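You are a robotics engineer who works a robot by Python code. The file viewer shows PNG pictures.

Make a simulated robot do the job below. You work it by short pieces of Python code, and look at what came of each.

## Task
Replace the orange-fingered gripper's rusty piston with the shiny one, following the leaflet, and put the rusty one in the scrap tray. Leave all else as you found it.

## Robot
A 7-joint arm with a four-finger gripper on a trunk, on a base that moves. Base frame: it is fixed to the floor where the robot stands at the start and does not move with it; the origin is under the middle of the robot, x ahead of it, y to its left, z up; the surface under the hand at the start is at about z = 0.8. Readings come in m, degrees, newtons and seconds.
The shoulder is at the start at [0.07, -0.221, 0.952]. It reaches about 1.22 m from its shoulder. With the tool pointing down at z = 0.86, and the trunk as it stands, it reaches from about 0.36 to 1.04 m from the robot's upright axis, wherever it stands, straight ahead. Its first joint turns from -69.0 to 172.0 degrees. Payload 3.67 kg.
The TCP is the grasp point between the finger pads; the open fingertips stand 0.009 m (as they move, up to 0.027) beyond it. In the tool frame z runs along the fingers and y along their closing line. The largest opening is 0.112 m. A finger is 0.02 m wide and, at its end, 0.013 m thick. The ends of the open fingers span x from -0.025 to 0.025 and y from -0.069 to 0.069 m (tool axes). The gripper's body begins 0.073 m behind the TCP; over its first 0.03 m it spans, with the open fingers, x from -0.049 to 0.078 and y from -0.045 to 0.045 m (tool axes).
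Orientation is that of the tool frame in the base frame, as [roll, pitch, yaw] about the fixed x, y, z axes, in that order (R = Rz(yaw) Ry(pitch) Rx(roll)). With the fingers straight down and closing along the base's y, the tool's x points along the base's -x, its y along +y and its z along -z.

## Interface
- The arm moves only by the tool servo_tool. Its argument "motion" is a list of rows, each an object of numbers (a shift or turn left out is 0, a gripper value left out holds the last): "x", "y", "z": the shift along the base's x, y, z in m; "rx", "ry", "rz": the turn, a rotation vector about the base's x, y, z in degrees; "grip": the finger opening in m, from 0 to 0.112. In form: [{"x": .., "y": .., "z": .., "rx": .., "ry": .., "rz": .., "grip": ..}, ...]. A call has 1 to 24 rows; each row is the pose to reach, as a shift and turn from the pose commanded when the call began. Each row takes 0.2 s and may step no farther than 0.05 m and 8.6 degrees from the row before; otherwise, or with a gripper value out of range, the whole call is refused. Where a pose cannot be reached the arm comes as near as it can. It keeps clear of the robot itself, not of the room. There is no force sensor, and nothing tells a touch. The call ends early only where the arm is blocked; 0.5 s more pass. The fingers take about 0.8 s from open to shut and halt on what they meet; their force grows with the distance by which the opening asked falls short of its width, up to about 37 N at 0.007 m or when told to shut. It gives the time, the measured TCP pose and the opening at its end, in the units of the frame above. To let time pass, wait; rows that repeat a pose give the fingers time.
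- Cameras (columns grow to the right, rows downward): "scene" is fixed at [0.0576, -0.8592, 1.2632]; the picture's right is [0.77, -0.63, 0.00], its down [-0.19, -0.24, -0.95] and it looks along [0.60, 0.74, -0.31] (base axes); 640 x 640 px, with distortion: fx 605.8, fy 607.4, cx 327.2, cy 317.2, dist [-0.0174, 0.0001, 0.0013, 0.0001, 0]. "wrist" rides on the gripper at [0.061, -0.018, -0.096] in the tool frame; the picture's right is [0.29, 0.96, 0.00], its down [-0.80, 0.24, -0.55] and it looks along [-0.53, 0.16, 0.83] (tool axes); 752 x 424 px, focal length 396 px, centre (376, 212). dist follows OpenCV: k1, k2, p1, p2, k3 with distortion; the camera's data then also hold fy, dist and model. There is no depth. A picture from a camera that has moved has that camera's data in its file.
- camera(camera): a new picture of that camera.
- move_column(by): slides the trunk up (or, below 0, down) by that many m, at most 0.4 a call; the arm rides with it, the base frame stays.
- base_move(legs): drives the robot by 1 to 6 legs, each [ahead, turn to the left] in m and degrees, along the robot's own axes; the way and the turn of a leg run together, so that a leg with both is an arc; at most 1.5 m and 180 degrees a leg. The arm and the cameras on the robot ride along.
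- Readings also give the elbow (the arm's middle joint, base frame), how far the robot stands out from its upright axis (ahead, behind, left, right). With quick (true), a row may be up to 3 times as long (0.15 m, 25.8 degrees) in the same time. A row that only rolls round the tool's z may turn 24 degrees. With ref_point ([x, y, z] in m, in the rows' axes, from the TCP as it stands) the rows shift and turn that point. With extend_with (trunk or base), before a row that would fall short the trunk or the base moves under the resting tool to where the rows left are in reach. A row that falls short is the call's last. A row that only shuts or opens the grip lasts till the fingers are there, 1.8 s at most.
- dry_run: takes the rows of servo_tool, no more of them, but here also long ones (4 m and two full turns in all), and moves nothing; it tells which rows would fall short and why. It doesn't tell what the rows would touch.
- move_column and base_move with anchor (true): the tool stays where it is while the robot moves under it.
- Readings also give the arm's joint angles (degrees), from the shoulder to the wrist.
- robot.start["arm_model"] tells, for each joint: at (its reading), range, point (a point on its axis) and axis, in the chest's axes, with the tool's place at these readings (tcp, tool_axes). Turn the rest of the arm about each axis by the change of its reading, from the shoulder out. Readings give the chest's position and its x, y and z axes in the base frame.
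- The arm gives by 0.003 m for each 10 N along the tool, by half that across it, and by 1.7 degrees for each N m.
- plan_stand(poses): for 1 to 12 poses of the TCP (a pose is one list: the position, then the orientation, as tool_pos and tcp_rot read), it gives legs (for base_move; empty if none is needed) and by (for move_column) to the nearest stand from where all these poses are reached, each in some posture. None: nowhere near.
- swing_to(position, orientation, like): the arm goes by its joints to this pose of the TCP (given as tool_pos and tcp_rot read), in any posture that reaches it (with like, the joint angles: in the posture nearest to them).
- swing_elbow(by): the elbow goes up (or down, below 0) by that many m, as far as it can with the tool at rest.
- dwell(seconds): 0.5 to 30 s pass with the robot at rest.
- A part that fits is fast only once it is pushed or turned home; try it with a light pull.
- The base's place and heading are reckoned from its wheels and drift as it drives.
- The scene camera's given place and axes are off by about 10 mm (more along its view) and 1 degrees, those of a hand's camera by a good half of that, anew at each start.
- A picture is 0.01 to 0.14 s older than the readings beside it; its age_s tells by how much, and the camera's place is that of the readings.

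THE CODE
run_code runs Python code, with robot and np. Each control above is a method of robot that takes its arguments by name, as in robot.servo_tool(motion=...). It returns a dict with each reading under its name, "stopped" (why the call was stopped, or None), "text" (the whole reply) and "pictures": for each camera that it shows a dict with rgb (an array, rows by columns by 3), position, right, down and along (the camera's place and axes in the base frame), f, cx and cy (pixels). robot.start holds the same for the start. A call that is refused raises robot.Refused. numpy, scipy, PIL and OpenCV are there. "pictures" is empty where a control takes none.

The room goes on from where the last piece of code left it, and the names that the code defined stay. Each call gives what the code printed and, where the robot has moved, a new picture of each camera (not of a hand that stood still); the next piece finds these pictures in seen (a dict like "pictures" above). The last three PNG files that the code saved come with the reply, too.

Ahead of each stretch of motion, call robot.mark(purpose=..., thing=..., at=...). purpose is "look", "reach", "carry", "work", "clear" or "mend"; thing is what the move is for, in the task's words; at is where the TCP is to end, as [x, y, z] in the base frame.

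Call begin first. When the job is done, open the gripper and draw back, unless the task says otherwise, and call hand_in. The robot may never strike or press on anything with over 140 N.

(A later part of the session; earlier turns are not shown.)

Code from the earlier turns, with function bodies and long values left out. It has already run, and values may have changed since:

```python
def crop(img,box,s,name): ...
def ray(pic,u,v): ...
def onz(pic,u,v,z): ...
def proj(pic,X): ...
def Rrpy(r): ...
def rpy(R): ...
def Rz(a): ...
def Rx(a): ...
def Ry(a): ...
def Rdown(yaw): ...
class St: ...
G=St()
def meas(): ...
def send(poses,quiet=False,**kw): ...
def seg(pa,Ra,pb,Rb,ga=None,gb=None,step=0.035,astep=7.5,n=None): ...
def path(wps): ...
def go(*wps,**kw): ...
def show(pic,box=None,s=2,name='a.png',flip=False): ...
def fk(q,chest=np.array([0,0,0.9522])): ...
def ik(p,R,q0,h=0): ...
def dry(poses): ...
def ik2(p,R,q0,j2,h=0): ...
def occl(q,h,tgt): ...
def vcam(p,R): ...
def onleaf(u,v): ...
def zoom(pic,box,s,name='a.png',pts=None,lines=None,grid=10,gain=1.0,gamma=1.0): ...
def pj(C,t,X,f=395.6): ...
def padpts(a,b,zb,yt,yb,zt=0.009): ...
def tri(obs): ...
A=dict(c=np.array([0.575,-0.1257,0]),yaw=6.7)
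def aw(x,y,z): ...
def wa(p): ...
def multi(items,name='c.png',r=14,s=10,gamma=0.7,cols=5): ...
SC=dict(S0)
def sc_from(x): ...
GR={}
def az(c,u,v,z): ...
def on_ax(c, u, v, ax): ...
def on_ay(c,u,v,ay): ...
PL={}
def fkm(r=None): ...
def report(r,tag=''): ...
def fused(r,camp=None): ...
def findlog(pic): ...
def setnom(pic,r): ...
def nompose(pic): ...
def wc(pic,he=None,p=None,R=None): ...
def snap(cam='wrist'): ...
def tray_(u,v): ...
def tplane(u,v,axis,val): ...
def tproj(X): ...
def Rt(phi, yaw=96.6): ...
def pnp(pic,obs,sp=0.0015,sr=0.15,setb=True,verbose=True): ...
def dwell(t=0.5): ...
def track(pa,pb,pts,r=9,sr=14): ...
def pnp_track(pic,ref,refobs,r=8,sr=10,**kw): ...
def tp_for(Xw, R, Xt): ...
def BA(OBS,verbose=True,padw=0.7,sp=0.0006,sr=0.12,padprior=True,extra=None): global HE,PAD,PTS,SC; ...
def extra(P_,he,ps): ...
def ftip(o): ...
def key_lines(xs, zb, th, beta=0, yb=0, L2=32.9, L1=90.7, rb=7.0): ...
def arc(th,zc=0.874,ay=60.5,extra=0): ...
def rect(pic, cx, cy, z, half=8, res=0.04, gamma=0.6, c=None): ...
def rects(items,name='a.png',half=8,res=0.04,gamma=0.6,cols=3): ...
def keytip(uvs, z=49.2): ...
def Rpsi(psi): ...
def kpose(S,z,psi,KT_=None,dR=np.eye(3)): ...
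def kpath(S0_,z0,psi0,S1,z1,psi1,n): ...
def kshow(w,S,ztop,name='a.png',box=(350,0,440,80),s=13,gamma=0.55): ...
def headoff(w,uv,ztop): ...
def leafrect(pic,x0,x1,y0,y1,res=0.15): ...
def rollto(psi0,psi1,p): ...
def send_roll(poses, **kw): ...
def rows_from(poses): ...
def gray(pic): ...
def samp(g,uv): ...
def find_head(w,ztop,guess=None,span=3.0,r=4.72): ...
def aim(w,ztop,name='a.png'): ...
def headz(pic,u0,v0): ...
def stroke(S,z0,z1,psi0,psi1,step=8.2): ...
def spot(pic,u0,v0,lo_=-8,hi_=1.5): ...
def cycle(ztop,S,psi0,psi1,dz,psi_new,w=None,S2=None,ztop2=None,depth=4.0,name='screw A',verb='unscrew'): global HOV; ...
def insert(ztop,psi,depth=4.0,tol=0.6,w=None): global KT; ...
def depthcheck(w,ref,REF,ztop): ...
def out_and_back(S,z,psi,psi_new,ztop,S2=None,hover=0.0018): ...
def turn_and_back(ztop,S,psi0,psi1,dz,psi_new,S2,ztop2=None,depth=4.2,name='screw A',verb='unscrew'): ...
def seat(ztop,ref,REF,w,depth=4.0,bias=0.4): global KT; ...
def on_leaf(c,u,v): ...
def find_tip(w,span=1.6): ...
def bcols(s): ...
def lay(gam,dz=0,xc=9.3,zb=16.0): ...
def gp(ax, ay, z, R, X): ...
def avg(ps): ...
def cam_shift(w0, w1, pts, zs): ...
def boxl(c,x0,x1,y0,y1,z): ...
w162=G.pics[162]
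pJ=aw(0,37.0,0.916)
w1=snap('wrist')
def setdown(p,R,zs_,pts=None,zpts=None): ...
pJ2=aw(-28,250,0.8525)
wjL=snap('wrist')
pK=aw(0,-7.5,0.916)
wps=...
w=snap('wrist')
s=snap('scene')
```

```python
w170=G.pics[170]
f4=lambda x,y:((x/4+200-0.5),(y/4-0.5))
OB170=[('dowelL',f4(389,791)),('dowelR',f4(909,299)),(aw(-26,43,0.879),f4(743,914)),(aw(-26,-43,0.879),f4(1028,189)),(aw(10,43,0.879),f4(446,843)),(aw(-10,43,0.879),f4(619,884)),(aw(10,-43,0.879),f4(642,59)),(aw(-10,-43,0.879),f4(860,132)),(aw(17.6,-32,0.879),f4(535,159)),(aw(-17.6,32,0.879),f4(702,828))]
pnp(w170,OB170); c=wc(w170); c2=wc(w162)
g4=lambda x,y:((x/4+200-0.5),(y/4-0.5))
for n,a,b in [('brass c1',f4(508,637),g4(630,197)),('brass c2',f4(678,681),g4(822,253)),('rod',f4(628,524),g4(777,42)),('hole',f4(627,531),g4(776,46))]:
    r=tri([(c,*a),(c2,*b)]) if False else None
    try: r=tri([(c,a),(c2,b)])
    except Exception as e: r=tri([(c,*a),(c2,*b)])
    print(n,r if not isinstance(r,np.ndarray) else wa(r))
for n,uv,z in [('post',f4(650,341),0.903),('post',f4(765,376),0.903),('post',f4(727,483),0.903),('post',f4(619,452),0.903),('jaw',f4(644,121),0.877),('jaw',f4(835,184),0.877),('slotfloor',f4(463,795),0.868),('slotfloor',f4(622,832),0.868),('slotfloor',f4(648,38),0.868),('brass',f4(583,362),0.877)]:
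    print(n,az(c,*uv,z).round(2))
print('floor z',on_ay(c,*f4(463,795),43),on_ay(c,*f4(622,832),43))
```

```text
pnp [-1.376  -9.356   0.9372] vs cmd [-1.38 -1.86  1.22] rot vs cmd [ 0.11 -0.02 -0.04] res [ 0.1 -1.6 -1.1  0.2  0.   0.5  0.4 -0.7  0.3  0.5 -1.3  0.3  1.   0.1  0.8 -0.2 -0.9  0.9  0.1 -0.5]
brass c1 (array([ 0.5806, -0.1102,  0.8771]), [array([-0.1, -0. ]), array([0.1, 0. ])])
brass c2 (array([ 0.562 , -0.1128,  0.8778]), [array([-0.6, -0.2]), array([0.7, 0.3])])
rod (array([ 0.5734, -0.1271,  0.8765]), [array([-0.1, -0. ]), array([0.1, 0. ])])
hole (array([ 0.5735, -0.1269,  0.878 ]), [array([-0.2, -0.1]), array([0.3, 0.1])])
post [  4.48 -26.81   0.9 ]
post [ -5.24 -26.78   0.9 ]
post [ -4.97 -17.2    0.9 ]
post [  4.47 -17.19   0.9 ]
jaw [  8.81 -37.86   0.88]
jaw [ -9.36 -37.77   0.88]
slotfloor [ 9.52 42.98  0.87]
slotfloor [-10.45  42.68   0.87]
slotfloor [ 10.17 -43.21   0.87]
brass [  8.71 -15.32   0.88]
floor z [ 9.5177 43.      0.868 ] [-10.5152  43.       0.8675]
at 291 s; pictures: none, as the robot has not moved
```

```python
pK=aw(0.2,-6.8,0.916)
go(dict(p=pK+[0,0,0.011],g=0.026,step=0.01),dict(p=pK+[0,0,0.003],n=1),dict(p=pK,n=1))
wjR0=snap('wrist')
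go(dict(p=pK,g=0.0,n=1))
GR['jR']=pK.copy()
w1=snap('wrist')
pK2=aw(14,208,0.8535)
robot.mark(purpose='carry',thing='right jaw',at=pK2.tolist())
assert 0.011<G.last['opening']<0.0135
go(dict(p=pK+[0,0,0.006],step=0.003),dict(p=pK+[0,0,0.024],step=0.009))
w=snap('wrist'); s=snap('scene')
show(wjR0,(276,0,476,200),5,'a.png');show(w,(276,0,476,200),5,'b.png')
zoom(s,(240,340,340,420),10,'c.png',gamma=0.8,grid=5)
```

```text
t 291.8 cmd [0.2, -6.8, 0.916] errMeas [-1.5 -1.4 -0.2] errFK [-0.8 -0.4  0.8] rot [ 0.1 -0.1  0. ] open 0.0261 J [139.2, 36.5, 43.1, 126.3, -63.3, -60.1, -30.3] chestz 1.0523 
pic 172 wrist
 t 292.6 cmd [0.2, -6.8, 0.916] errMeas [-1.4 -1.8 -0.6] errFK [-1.  -0.4 -0.1] rot [0.1 0.  0.1] open 0.0121 J [139.1, 36.5, 43.1, 126.3, -63.3, -60.1, -30.4] chestz 1.0523 
pic 173 wrist
 t 293.9 cmd [0.2, -6.8, 0.94] errMeas [ 0.   1.6 -0.8] errFK [0.4 1.5 1.9] rot [ 0.1 -0.1  0. ] open 0.0121 J [141.0, 36.7, 44.1, 125.5, -60.7, -62.0, -31.7] chestz 1.0522 
pic 174 wrist
pic 175 scene
at 294 s; pictures: scene, wrist, a.png, b.png, c.png
```

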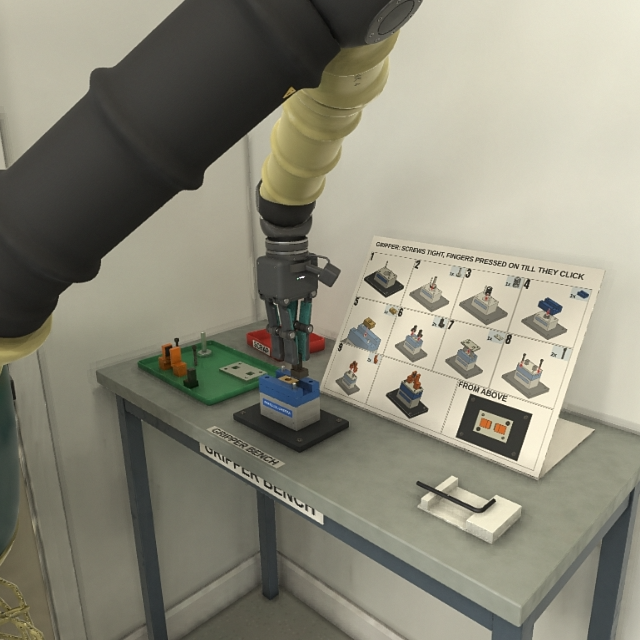

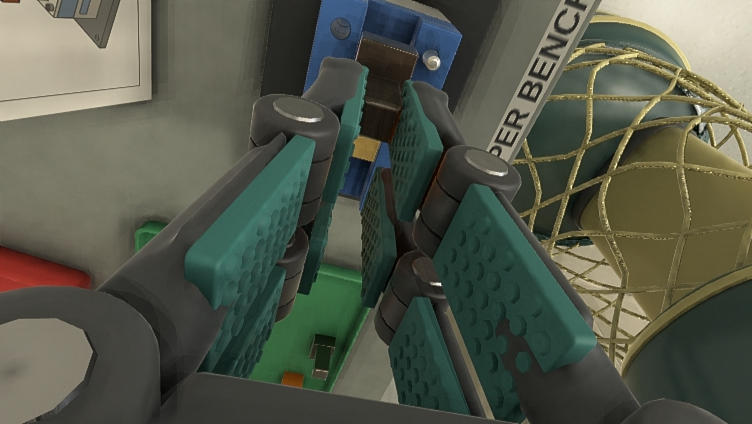

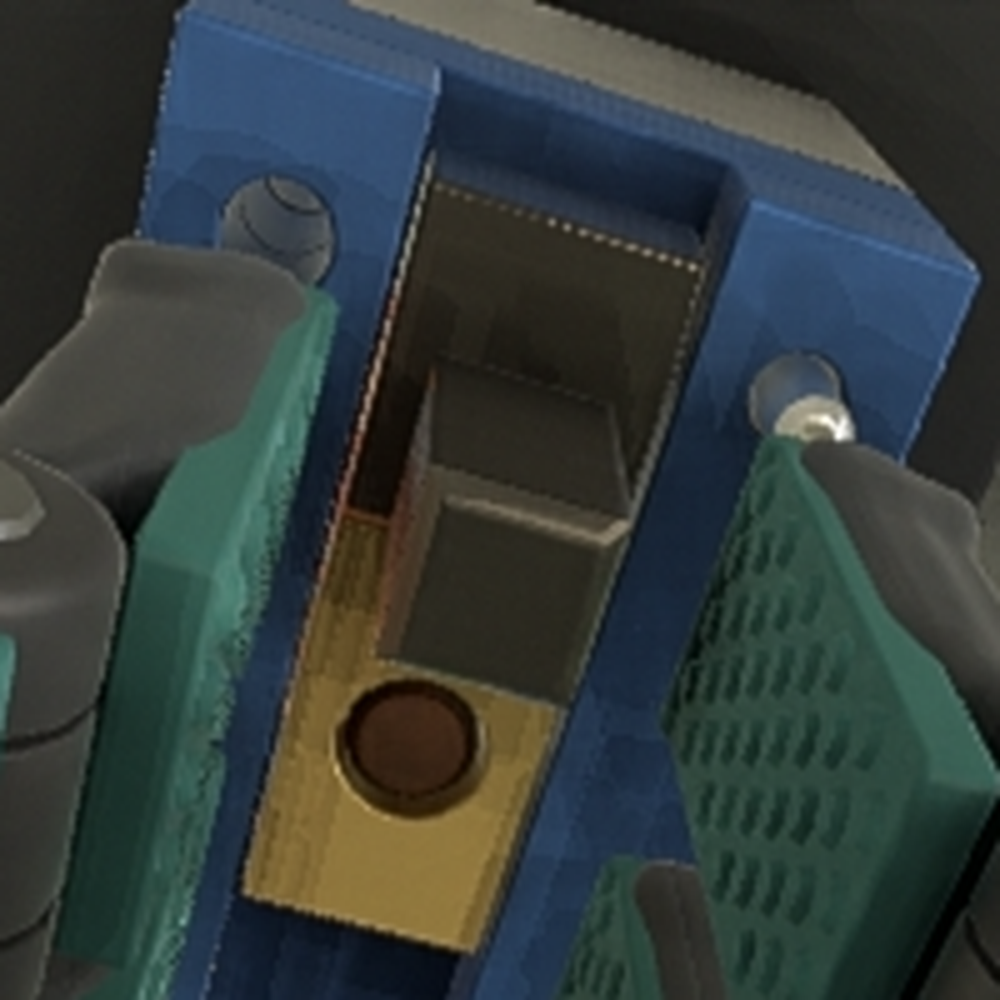

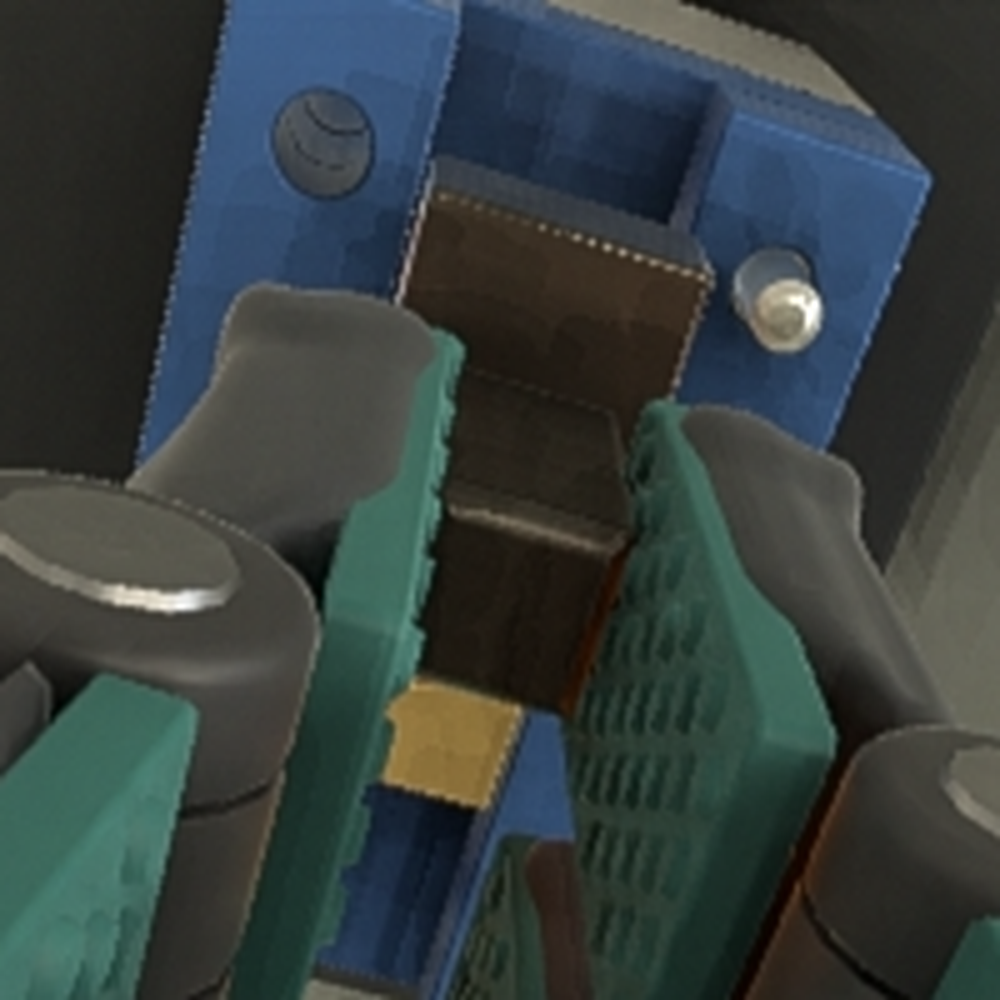

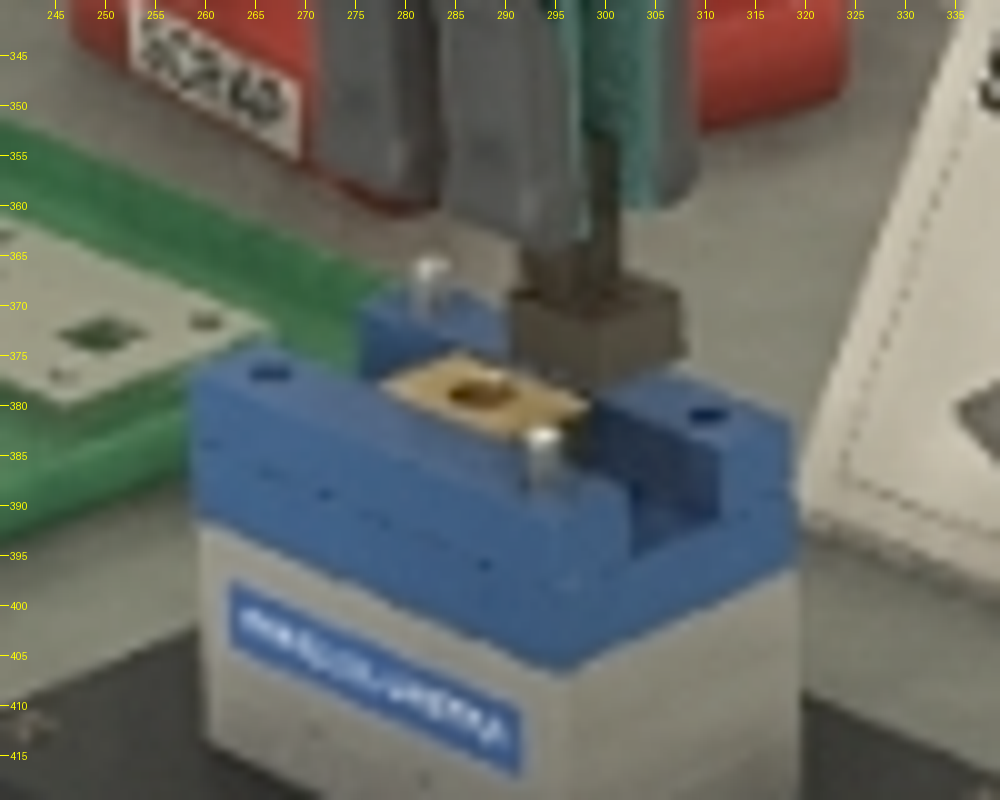

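```python
wps=[dict(p=aw(1,20,0.947),n=1),dict(p=aw(6,110,0.935),step=0.046),dict(p=aw(13,195,0.89),step=0.036),dict(p=aw(14,208,0.868),step=0.02),dict(p=pK2+[0,0,0.007],n=1),dict(p=pK2+[0,0,0.003],n=1),dict(p=pK2+[0,0,0.001],n=1),dict(p=pK2-[0,0,0.001],n=1)]
print(dry(path(wps))['text'])
go(*wps)
w=snap('wrist')
```

```text
every row is in reach
every row is in reach
 t 296.4 cmd [14.0, 208.0, 0.8525] errMeas [0.3 0.5 1.7] errFK [0.3 1.5 2.3] rot [ 0. -0.  0.] open 0.0121 J [130.5, 10.6, 50.8, 117.8, -60.0, -50.1, -14.9] chestz 1.0517 
pic 176 wrist
at 296 s; pictures: scene, wrist
```

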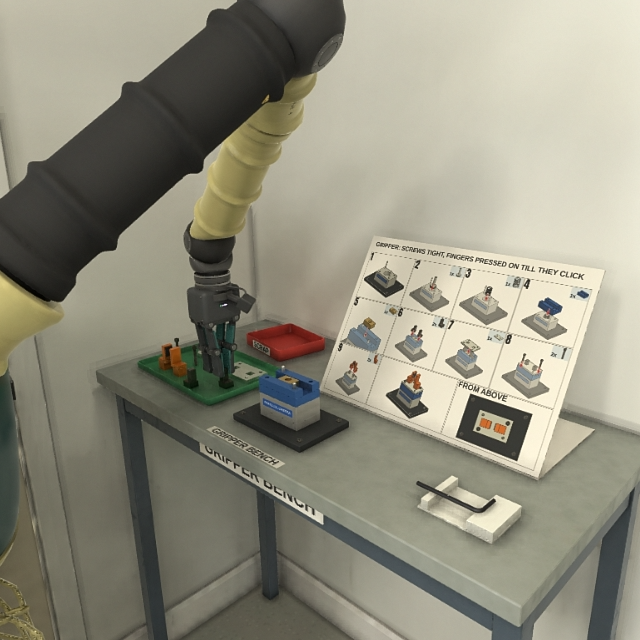

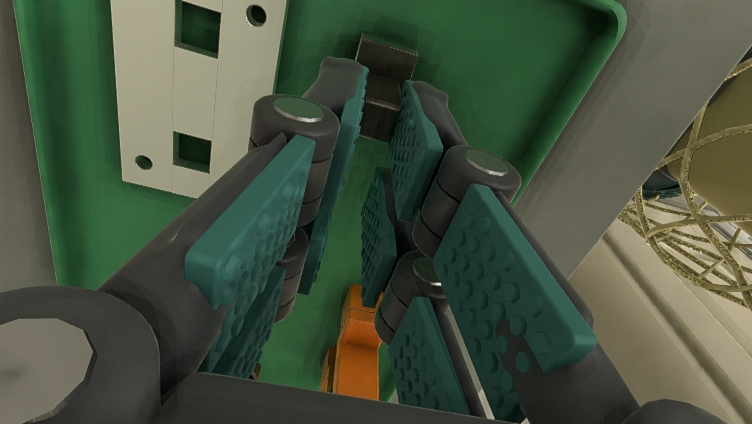

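```python
pK2[2]=0.8538; PL['jR']=pK2.copy()
robot.mark(purpose='clear',thing='right jaw',at=(pK2+[0,0,0.03]).tolist())
go(dict(p=pK2,n=1),dict(p=pK2,g=0.026,n=1))
wjR=snap('wrist')
show(wjR,(276,0,476,200),5,'a.png')
zoom(G.pics[149],(170,10,300,290),5,'b.png',gamma=0.7)
zoom(G.pics[149],(420,90,620,350),5,'c.png',gamma=0.7)
```

```text
t 297.1 cmd [14.0, 208.0, 0.8538] errMeas [-0.   0.4 -1.1] errFK [-0.1  1.  -0.1] rot [ 0. -0.  0.] open 0.0258 J [130.1, 10.9, 51.1, 117.9, -60.6, -50.4, -14.5] chestz 1.0517 
pic 177 wrist
at 297 s; pictures: scene, wrist, a.png, b.png, c.png
```

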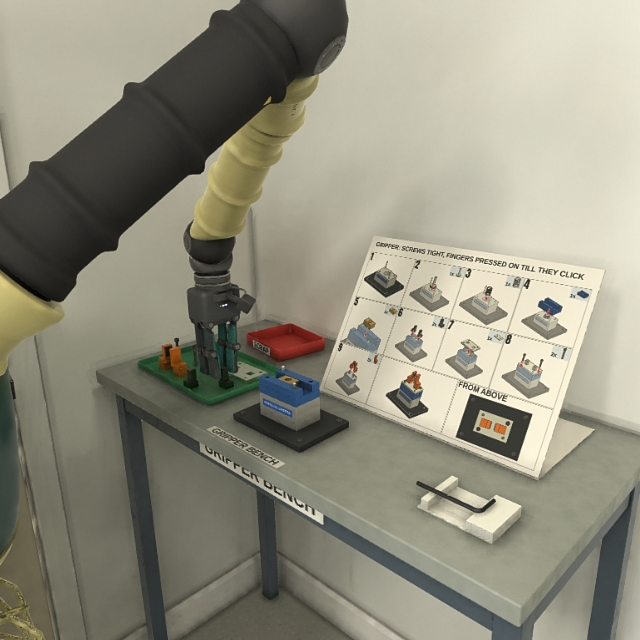

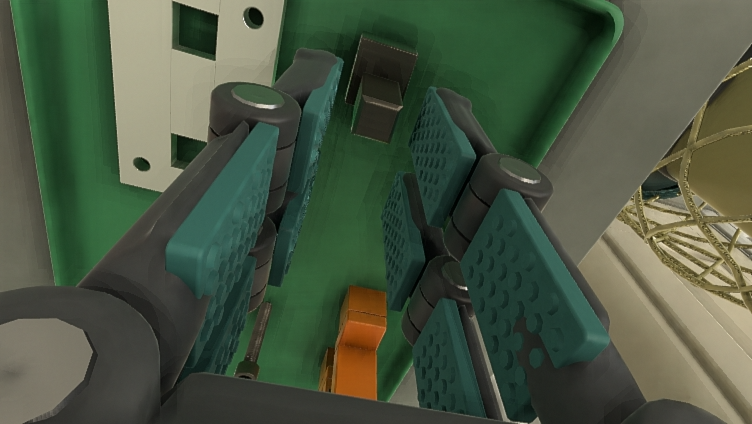

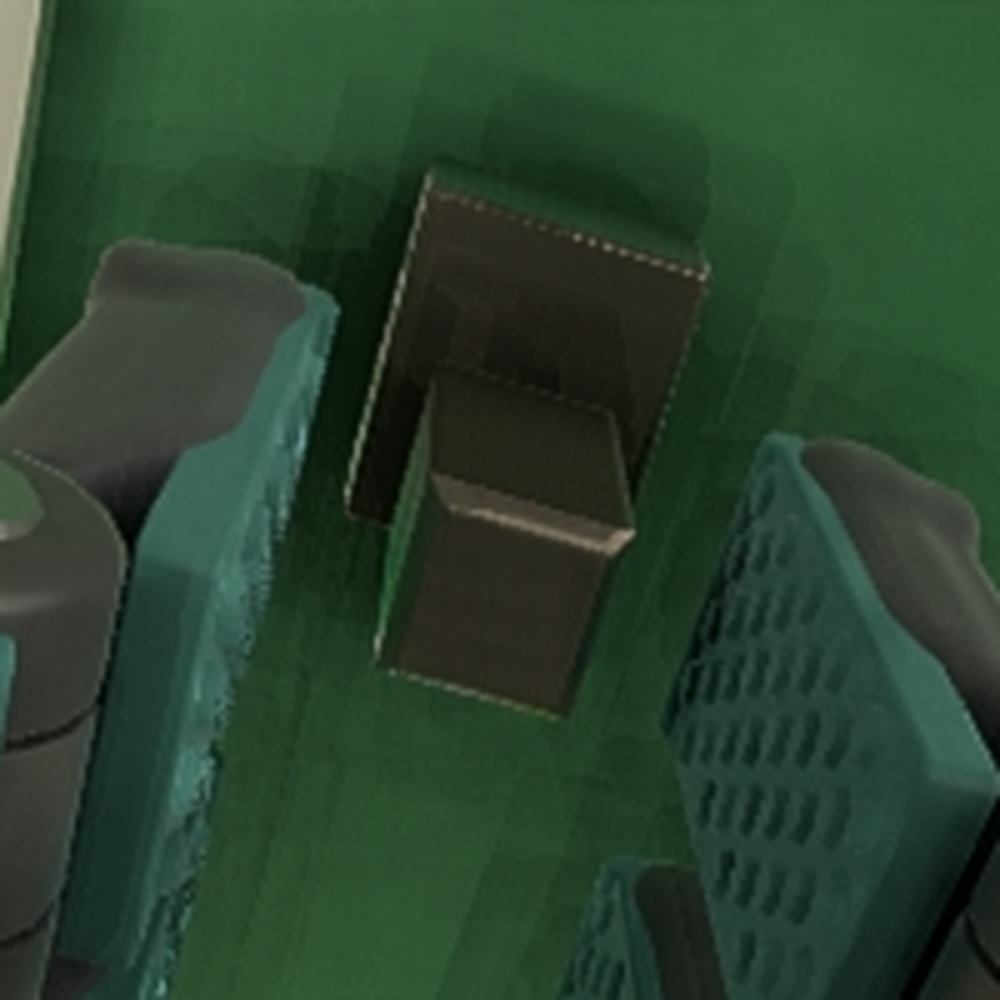

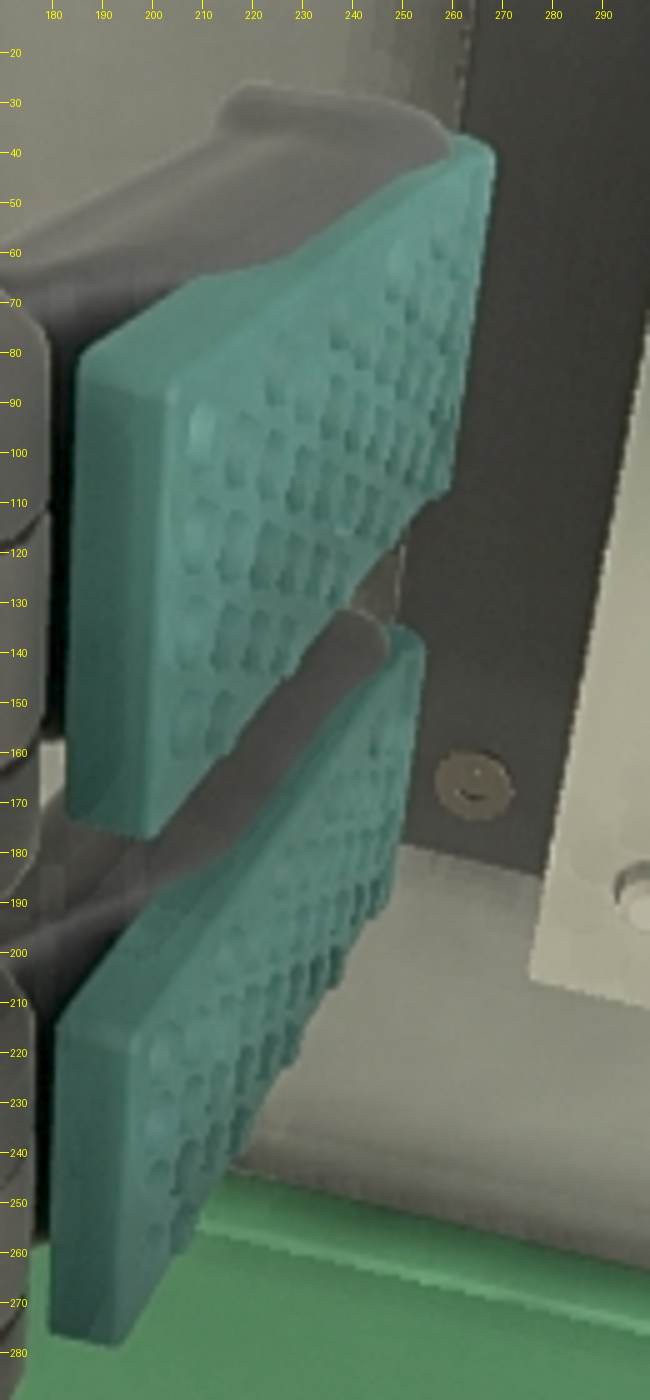

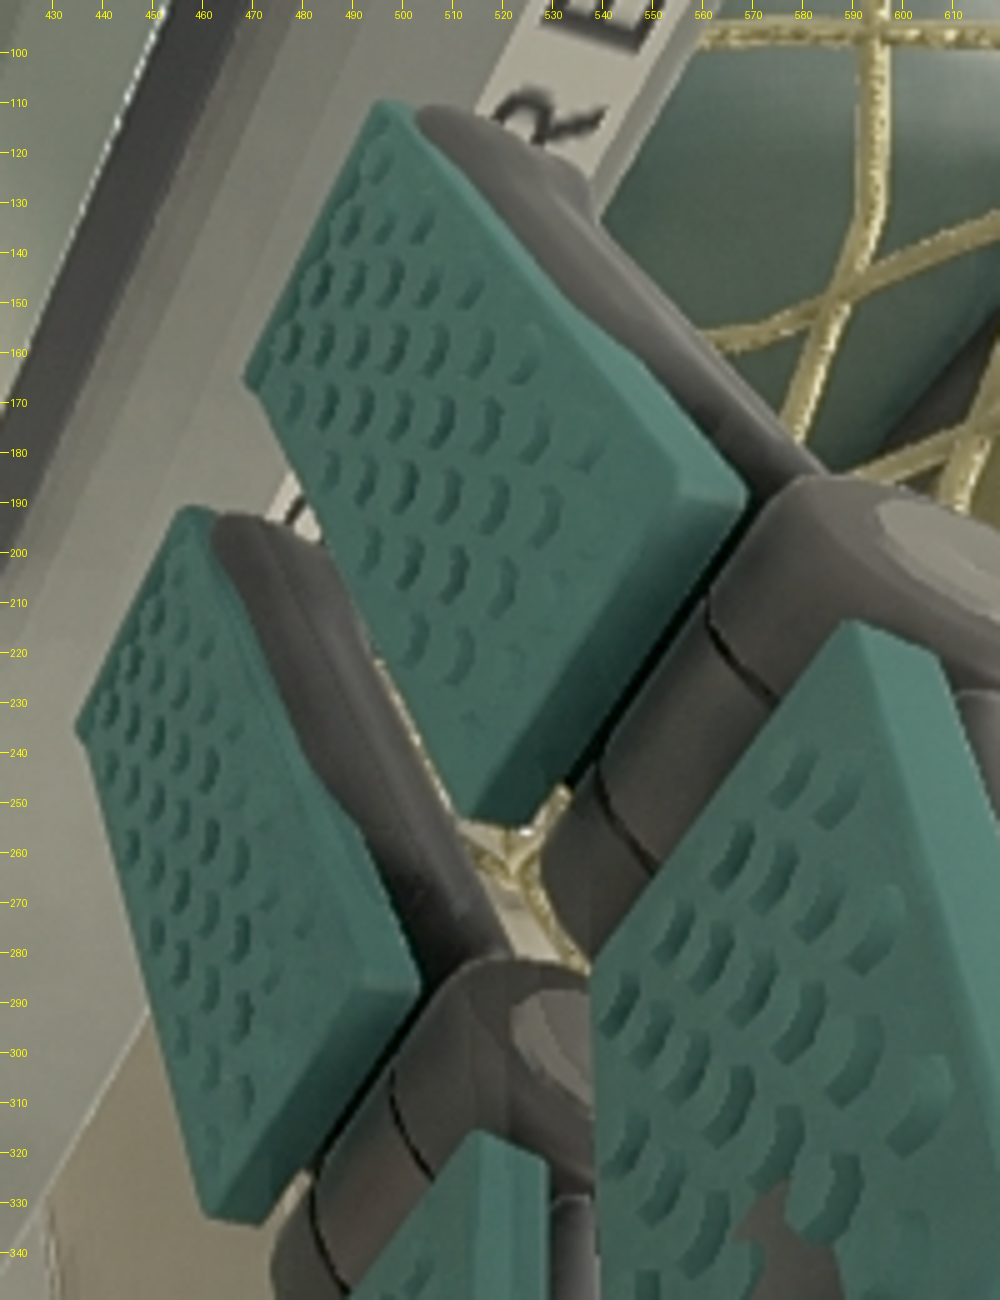

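```python
RB=Rt(40,A['yaw']+180)
Ra=Rz(-A['yaw']); print((Ra@RB).round(3))
CORN=[-25,0,25.3]
def bpose(ax,ay,z): return tp_for(aw(ax,ay,z),RB,CORN)
pBr=bpose(-2.6,0,0.879-0.0063); print(wa(pBr))
up=pK2+[0,0,0.024]
wps=[dict(p=up,step=0.012),dict(p=aw(8,185,0.915),R=Rpsi(98),step=0.045),dict(p=bpose(-6,30,0.925),R=Rt(32,A['yaw']+170),step=0.04,astep=8.3,g=0.037),dict(p=bpose(-2.6,0,0.91),R=RB,astep=8.3),dict(p=bpose(-2.6,0,0.895),step=0.008)]
P=path(wps); print(len(P)); print(dry(P)['text'])
print(robot.start['arm_model'])
```

```text
[[ 0.766 -0.     0.643]
 [-0.    -1.    -0.   ]
 [ 0.643 -0.    -0.766]]
[ 0.2886 -0.      0.9082]
18
would fall short: row 16, 17, 18 (row 16: joint 4 at its end (1 is at the shoulder); short by 0.005 m and 2.0 degrees; the last pose is in reach with the trunk moved by -0.05 m; with extend_with the robot looks for a place from which the rows are in reach)
would fall short: row 16, 17, 18 (row 16: joint 4 at its end (1 is at the shoulder); short by 0.005 m and 2.0 degrees; the last pose is in reach with the trunk moved by -0.05 m; with extend_with the robot looks for a place from which the rows are in reach)
{'at': [161.58, 18.35, -14.51, 86.52, -12.89, -70.94, -15.71], 'range': [[-66.0, 170.0], [-23.0, 147.0], [-147.0, 147.0], [2.0, 144.0], [-164.0, 164.0], [-115.0, 115.0], [-172.0, 172.0]], 'point': [[0.0698, -0.1357, 0.0002], [0.0698, -0.221, 0.0002], [0.1166, -0.2701, 0.1407], [0.2584, -0.3932, 0.4547], [0.4071, -0.4436, 0.4385], [0.7042, -0.5273, 0.3324], [0.7043, -0.5274, 0.2774]], 'axis': [[0.0, -1.0, 0.0005], [0.9488, -0.0002, -0.3158], [0.2997, -0.3144, 0.9007], [0.334, 0.919, 0.2096], [0.9102, -0.2567, -0.3251], [-0.271, -0.9626, 0.0014], [0.0011, -0.0018, -1.0]], 'slides': [False, False, False, False, False, False, False], 'tcp':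 [0.7045, -0.5277, 0.1109], 'tool_axes': [[-1.0, 0.0002, -0.0011], [0.0002, 1.0, -0.0018], [0.0011, -0.0018, -1.0]]}
at 297 s; pictures: scene, wrist
```

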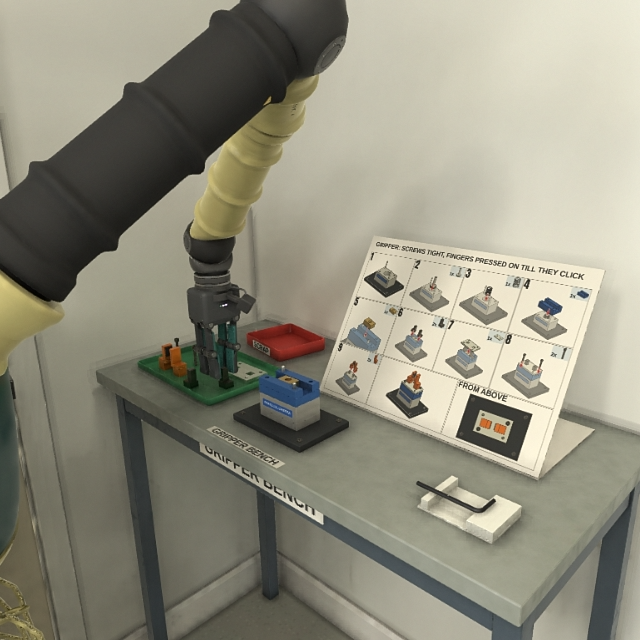

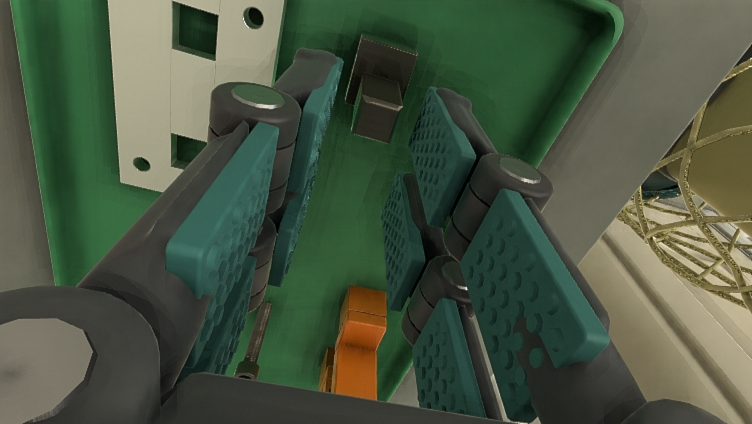

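```python
q0=np.array(G.last['joint angles'])
for th in (28,32,35,38,40):
    R=Rt(th,A['yaw']+180)
    out=[]
    for X in [aw(-3,0,0.8727),aw(-3,0,0.90),aw(30,-150,0.803),aw(40,-230,0.803),aw(85,290,0.808),aw(40,115,0.803)]:
        p=tp_for(X,R,CORN); q,e=ik2(p,R,np.array([120,50,70,135,-70,-80,-90]),50,h=0.1); out.append((q[3],e))
    print(th,out)
    if th==32: print(ik2(tp_for(aw(-3,0,0.8727),R,CORN),R,np.array([120,50,70,135,-70,-80,-90]),50,h=0.1))
```

```text
28 [(np.float64(139.2), np.float64(0.0)), (np.float64(138.7), np.float64(0.0)), (np.float64(133.7), np.float64(0.0)), (np.float64(129.1), np.float64(0.0)), (np.float64(115.2), np.float64(0.1)), (np.float64(131.1), np.float64(0.0))]
32 [(np.float64(141.3), np.float64(0.0)), (np.float64(140.8), np.float64(0.0)), (np.float64(135.6), np.float64(0.0)), (np.float64(130.9), np.float64(0.0)), (np.float64(117.0), np.float64(0.1)), (np.float64(133.0), np.float64(0.0))]
(array([ 120.6,   50. ,   63.5,  141.3, -112.7,  -70.4,  -90.8]), np.float64(0.0))
35 [(np.float64(142.8), np.float64(0.0)), (np.float64(142.3), np.float64(0.0)), (np.float64(137.0), np.float64(0.0)), (np.float64(132.3), np.float64(0.0)), (np.float64(118.3), np.float64(0.1)), (np.float64(134.3), np.float64(0.0))]
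38 [(np.float64(144.0), np.float64(1.5)), (np.float64(143.8), np.float64(0.0)), (np.float64(138.2), np.float64(0.0)), (np.float64(133.5), np.float64(0.0)), (np.float64(119.5), np.float64(0.1)), (np.float64(135.6), np.float64(0.0))]
40 [(np.float64(144.0), np.float64(7.9)), (np.float64(144.0), np.float64(5.4)), (np.float64(139.1), np.float64(0.0)), (np.float64(134.3), np.float64(0.0)), (np.float64(120.3), np.float64(0.1)), (np.float64(136.4), np.float64(0.0))]
at 297 s; pictures: none, as the robot has not moved
```

```python
for TH in (35,34,33,32,30):
    RB=Rt(TH,A['yaw']+180)
    wps=[dict(p=up,step=0.012),dict(p=aw(8,185,0.915),R=Rpsi(98),step=0.045),dict(p=bpose(-4,30,0.925),R=Rt(TH-6,A['yaw']+170),step=0.04,astep=8.3,g=0.037),dict(p=bpose(-4,0,0.91),R=RB,astep=8.3),dict(p=bpose(-4,0,0.895),step=0.008),dict(p=bpose(-4,0,0.872),step=0.008)]
    P=path(wps); print(TH,len(P),dry(P)['text'][:0])
```

```text
every row is in reach
35 21 
every row is in reach
34 21 
every row is in reach
33 21 
every row is in reach
32 21 
every row is in reach
30 21
at 297 s; pictures: scene, wrist
```

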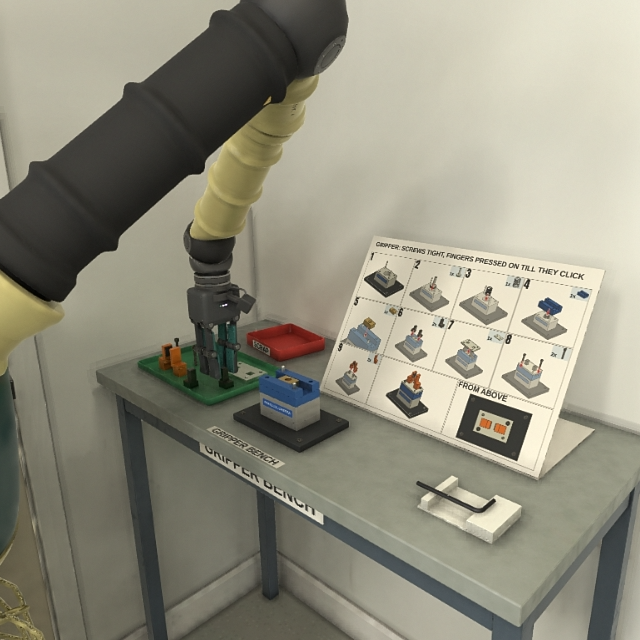

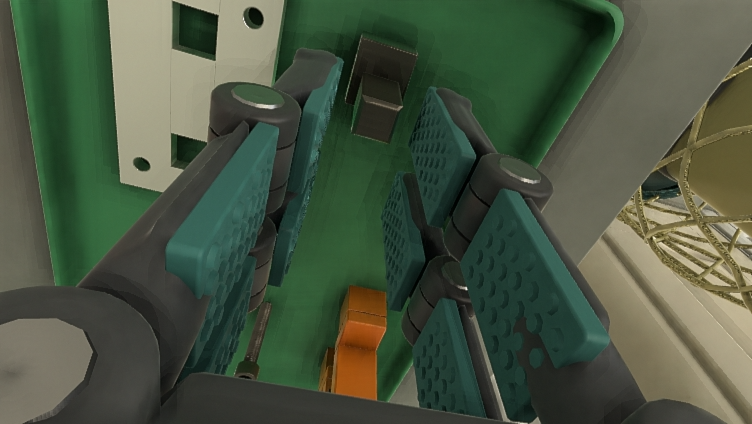

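```python
TH=34; RB=Rt(TH,A['yaw']+180)
go(dict(p=up,step=0.012),quiet=True)
robot.mark(purpose='reach',thing='brass block',at=bpose(-4.1,0,0.873).tolist())
wps=[dict(p=aw(8,185,0.915),R=Rpsi(98),step=0.045),dict(p=bpose(-4,30,0.925),R=Rt(TH-6,A['yaw']+170),step=0.04,astep=8.3,g=0.037),dict(p=bpose(-4.1,0,0.908),R=RB,astep=6),dict(p=bpose(-4.1,0,0.890),step=0.006)]
go(*wps)
w=snap('wrist'); s=snap('scene')
show(w,(200,60,560,340),4,'a.png')
zoom(s,(240,340,340,420),10,'c.png',gamma=0.8,grid=5)
```

```text
t 301.8 cmd [2.4784, -0.0, 0.925] errMeas [-0.2  0.3 -0.1] errFK [-1.4  2.6  1.4] rot [-0.2  0.1  0.1] open 0.0373 J [142.3, 39.4, 42.2, 142.2, -111.6, -53.7, -82.3] chestz 1.0513 
pic 178 wrist
pic 179 scene
at 302 s; pictures: scene, wrist, a.png, c.png
```

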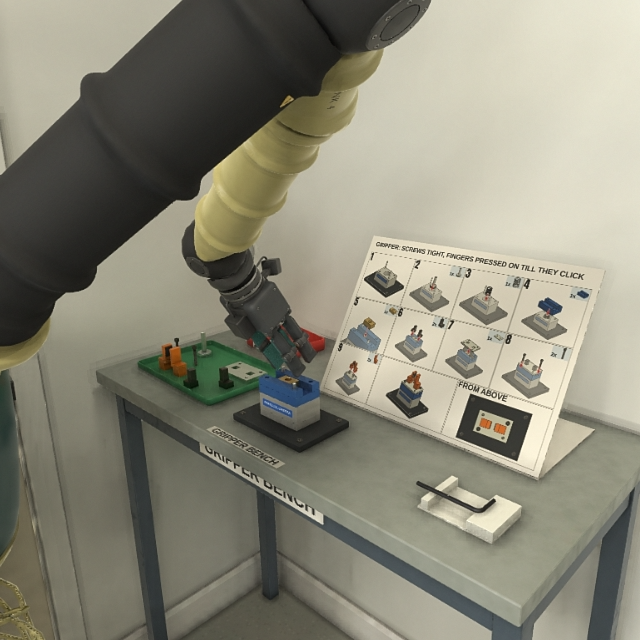

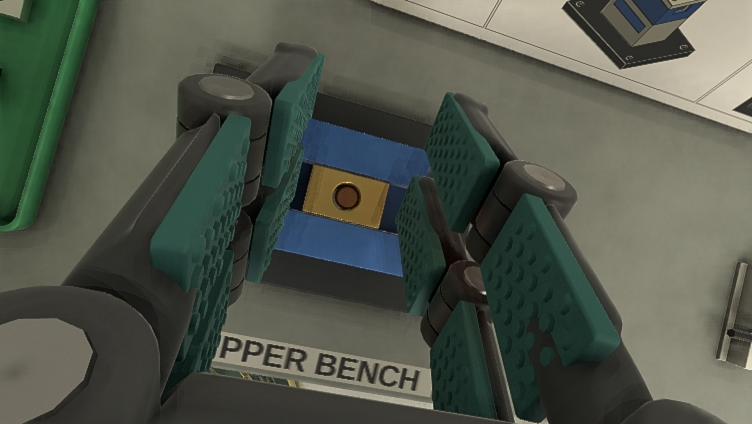

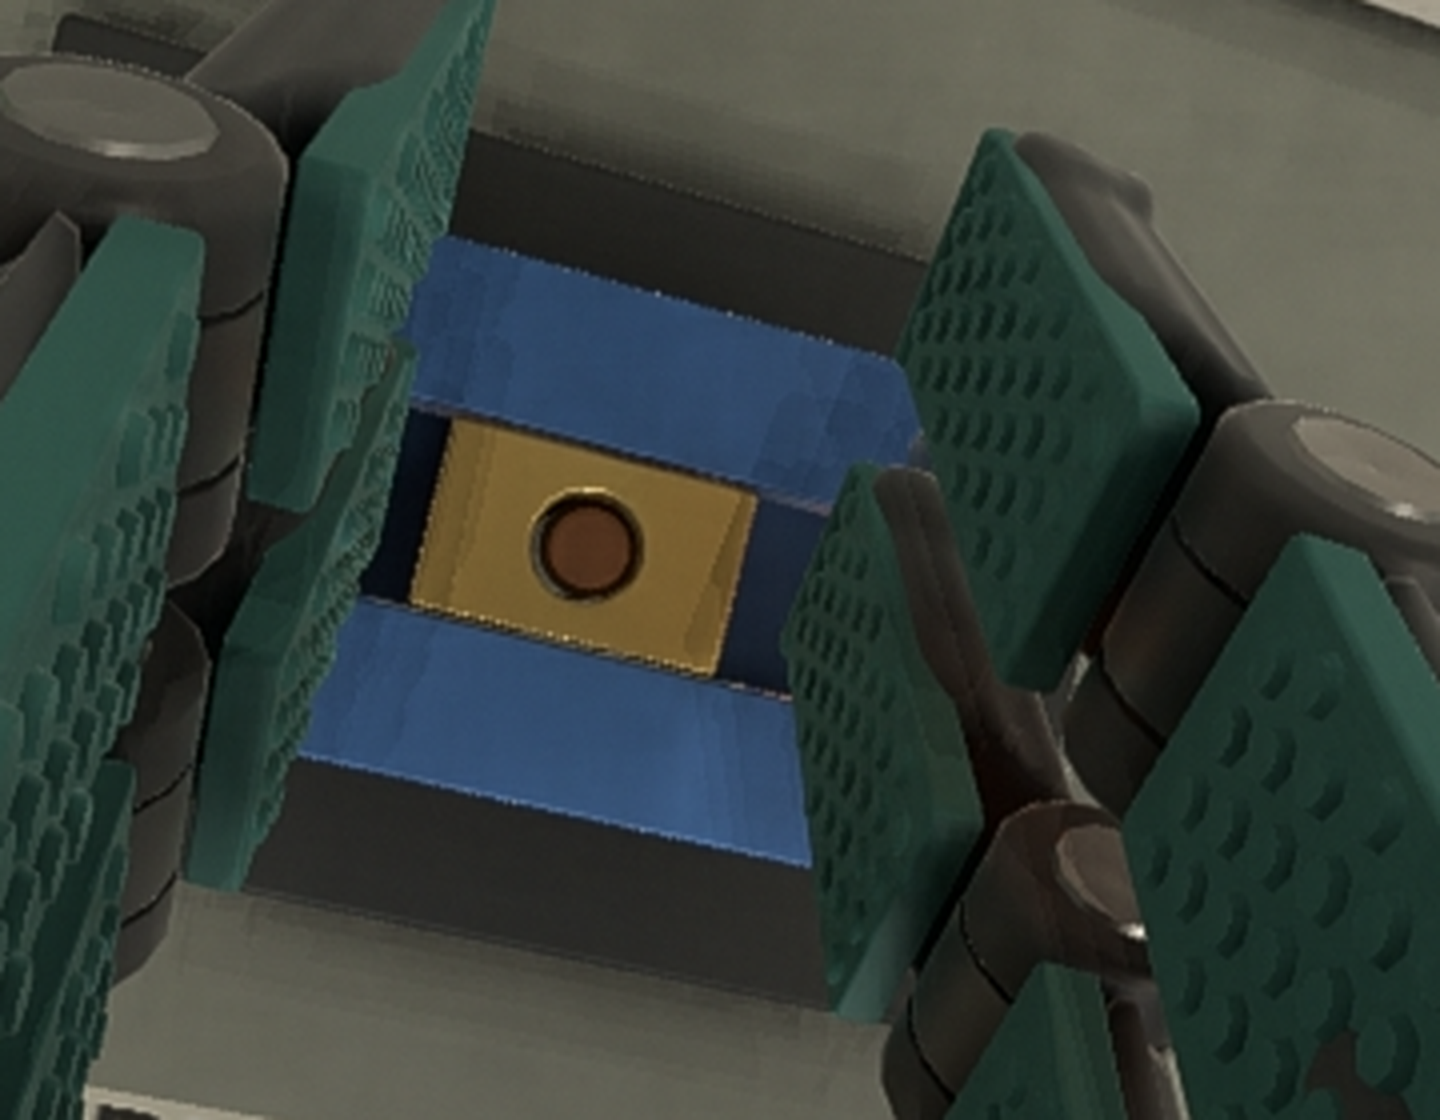

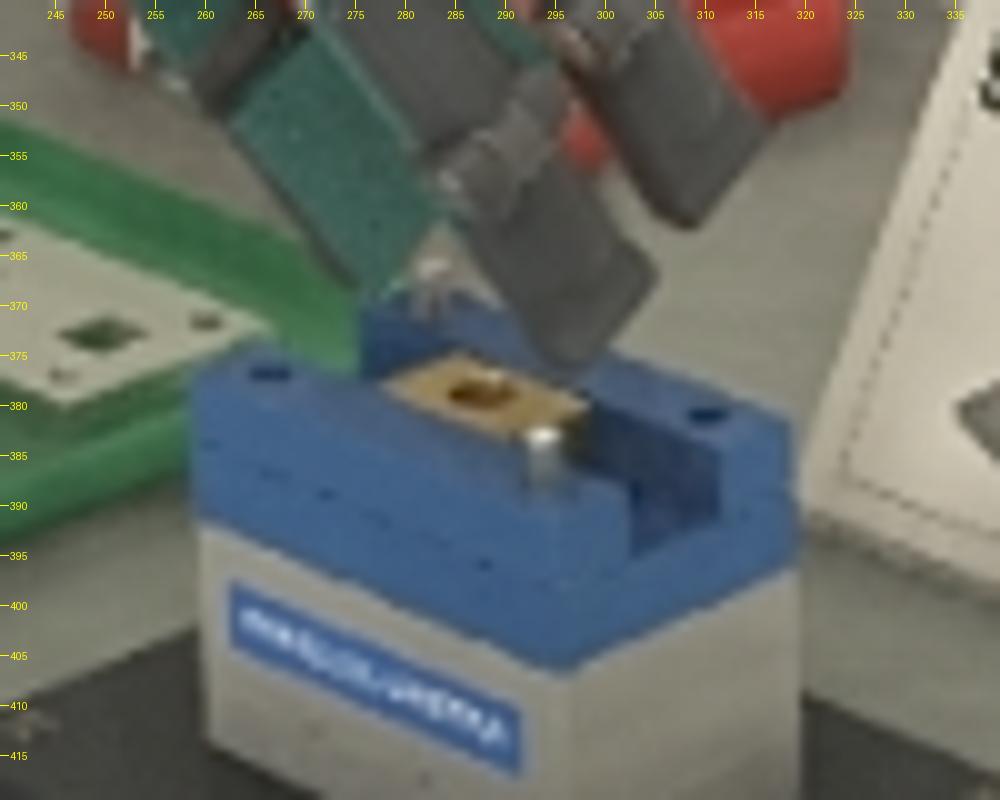

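```python
w178=G.pics[178]
f4=lambda x,y:((x/4+200-0.5),(y/4+60-0.5))
c=wc(w178)
for n,uv,z in [('b1',f4(451,418),0.8775),('b2',f4(758,492),0.8775),('b3',f4(716,679),0.8775),('b4',f4(410,604),0.8775),('rod',f4(589,548),0.8765),('hole',f4(587,545),0.8775),('h+',f4(450,238),0.879),('h+',f4(890,357),0.879),('h-',f4(300,755),0.879),('h-',f4(805,866),0.879),('s+',f4(415,402),0.879),('s+',f4(825,503),0.879),('s-',f4(365,596),0.879),('s-',f4(785,699),0.879),('pl',f4(62,15),0.812)]:
    print(n,az(c,*uv,z).round(2))
print(wa(PTS['plBL']))
OB178=[(aw(9.2,15.6,0.8775),f4(451,418)),(aw(9.2,-15.3,0.8775),f4(758,492)),(aw(-9.4,-15.3,0.8775),f4(716,679)),(aw(-9.4,15.6,0.8775),f4(410,604)),(aw(0,0,0.8765),f4(589,548))]
p,R=pnp(w178,OB178)
print('corner',wa(p+R@np.array(CORN)/1000))
for uv in [f4(783,640),f4(858,464),f4(992,130)]: print(tplane(*uv,1,0.0196).round(1))
for n,uv,ay in [('left pad corner',(276.7,370.2),19.6),('right finger corner',(297,376.5),-25),('right finger other corner',(305.5,366.5),-25)]: print(n,on_ay(SC,*uv,ay))
```

```text
b1 [ 9.25 16.9   0.88]
b2 [  9.84 -14.39   0.88]
b3 [ -9.46 -14.76   0.88]
b4 [-9.29 16.44  0.88]
rod [0.26 0.72 0.88]
hole [0.47 1.07 0.88]
h+ [25.86 21.05  0.88]
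h+ [ 26.28 -24.     0.88]
h- [-25.73  23.06   0.88]
h- [-25.69 -27.92   0.88]
s+ [ 9.73 20.54  0.88]
s+ [ 10.33 -21.04   0.88]
s- [-9.51 20.73  0.88]
s- [ -9.76 -21.81   0.88]
pl [53.75 79.32  0.81]
[54.1628 79.0769  0.8129]
pnp [1.5046 0.4562 0.9243] vs cmd [-0.97  0.46 -0.64] rot vs cmd [-0.1   0.12 -0.11] res [ 0.9 -0.3  0.2  0.9 -0.2 -0.6 -0.3 -0.  -0.3  0.1]
corner [-5.1455  0.4103  0.8894]
[-26.   19.6  28.4]
[-5.5 19.6 27.2]
[24.9 19.6 27.6]
left pad corner [-6.3821 19.6     0.8898]
right finger corner [ -3.7893 -25.       0.891 ]
right finger other corner [ 14.8622 -25.       0.902 ]
at 302 s; pictures: none, as the robot has not moved
```

```python
CORN=[-25,0,27.3]
pBr=G.p+Rz(A['yaw'])@np.array([0.0008,-0.0003,-0.0161])
go(dict(p=pBr+[0,0,0.005],step=0.006),dict(p=pBr+[0,0,0.0015],n=1),dict(p=pBr,n=1))
w=snap('wrist'); s=snap('scene')
p,R=pnp_track(w,w178,OB178)
print('corner',wa(p+R@np.array(CORN)/1000))
show(w,(200,60,560,340),4,'a.png')
zoom(s,(240,340,340,420),10,'c.png',gamma=0.8,grid=5)
```

```text
t 302.9 cmd [3.2784, -0.3, 0.9089] errMeas [-0.7  1.5  0.2] errFK [-0.9  1.   0.4] rot [-0.1  0.2 -0.2] open 0.0373 J [140.0, 39.5, 41.9, 142.3, -114.6, -54.2, -80.5] chestz 1.0508 
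pic 180 wrist
pic 181 scene
match [0.93 0.92 0.9  0.9  0.75]
pnp [ 2.2366 -0.5951  0.9086] vs cmd [-1.04 -0.3  -0.27] rot vs cmd [-0.08  0.2  -0.19] res [ 0.3 -0.5  0.   0.9 -0.1 -0.3 -0.2  0.1]
corner [-3.3531 -0.6272  0.872 ]
at 303 s; pictures: scene, wrist, a.png, c.png
```

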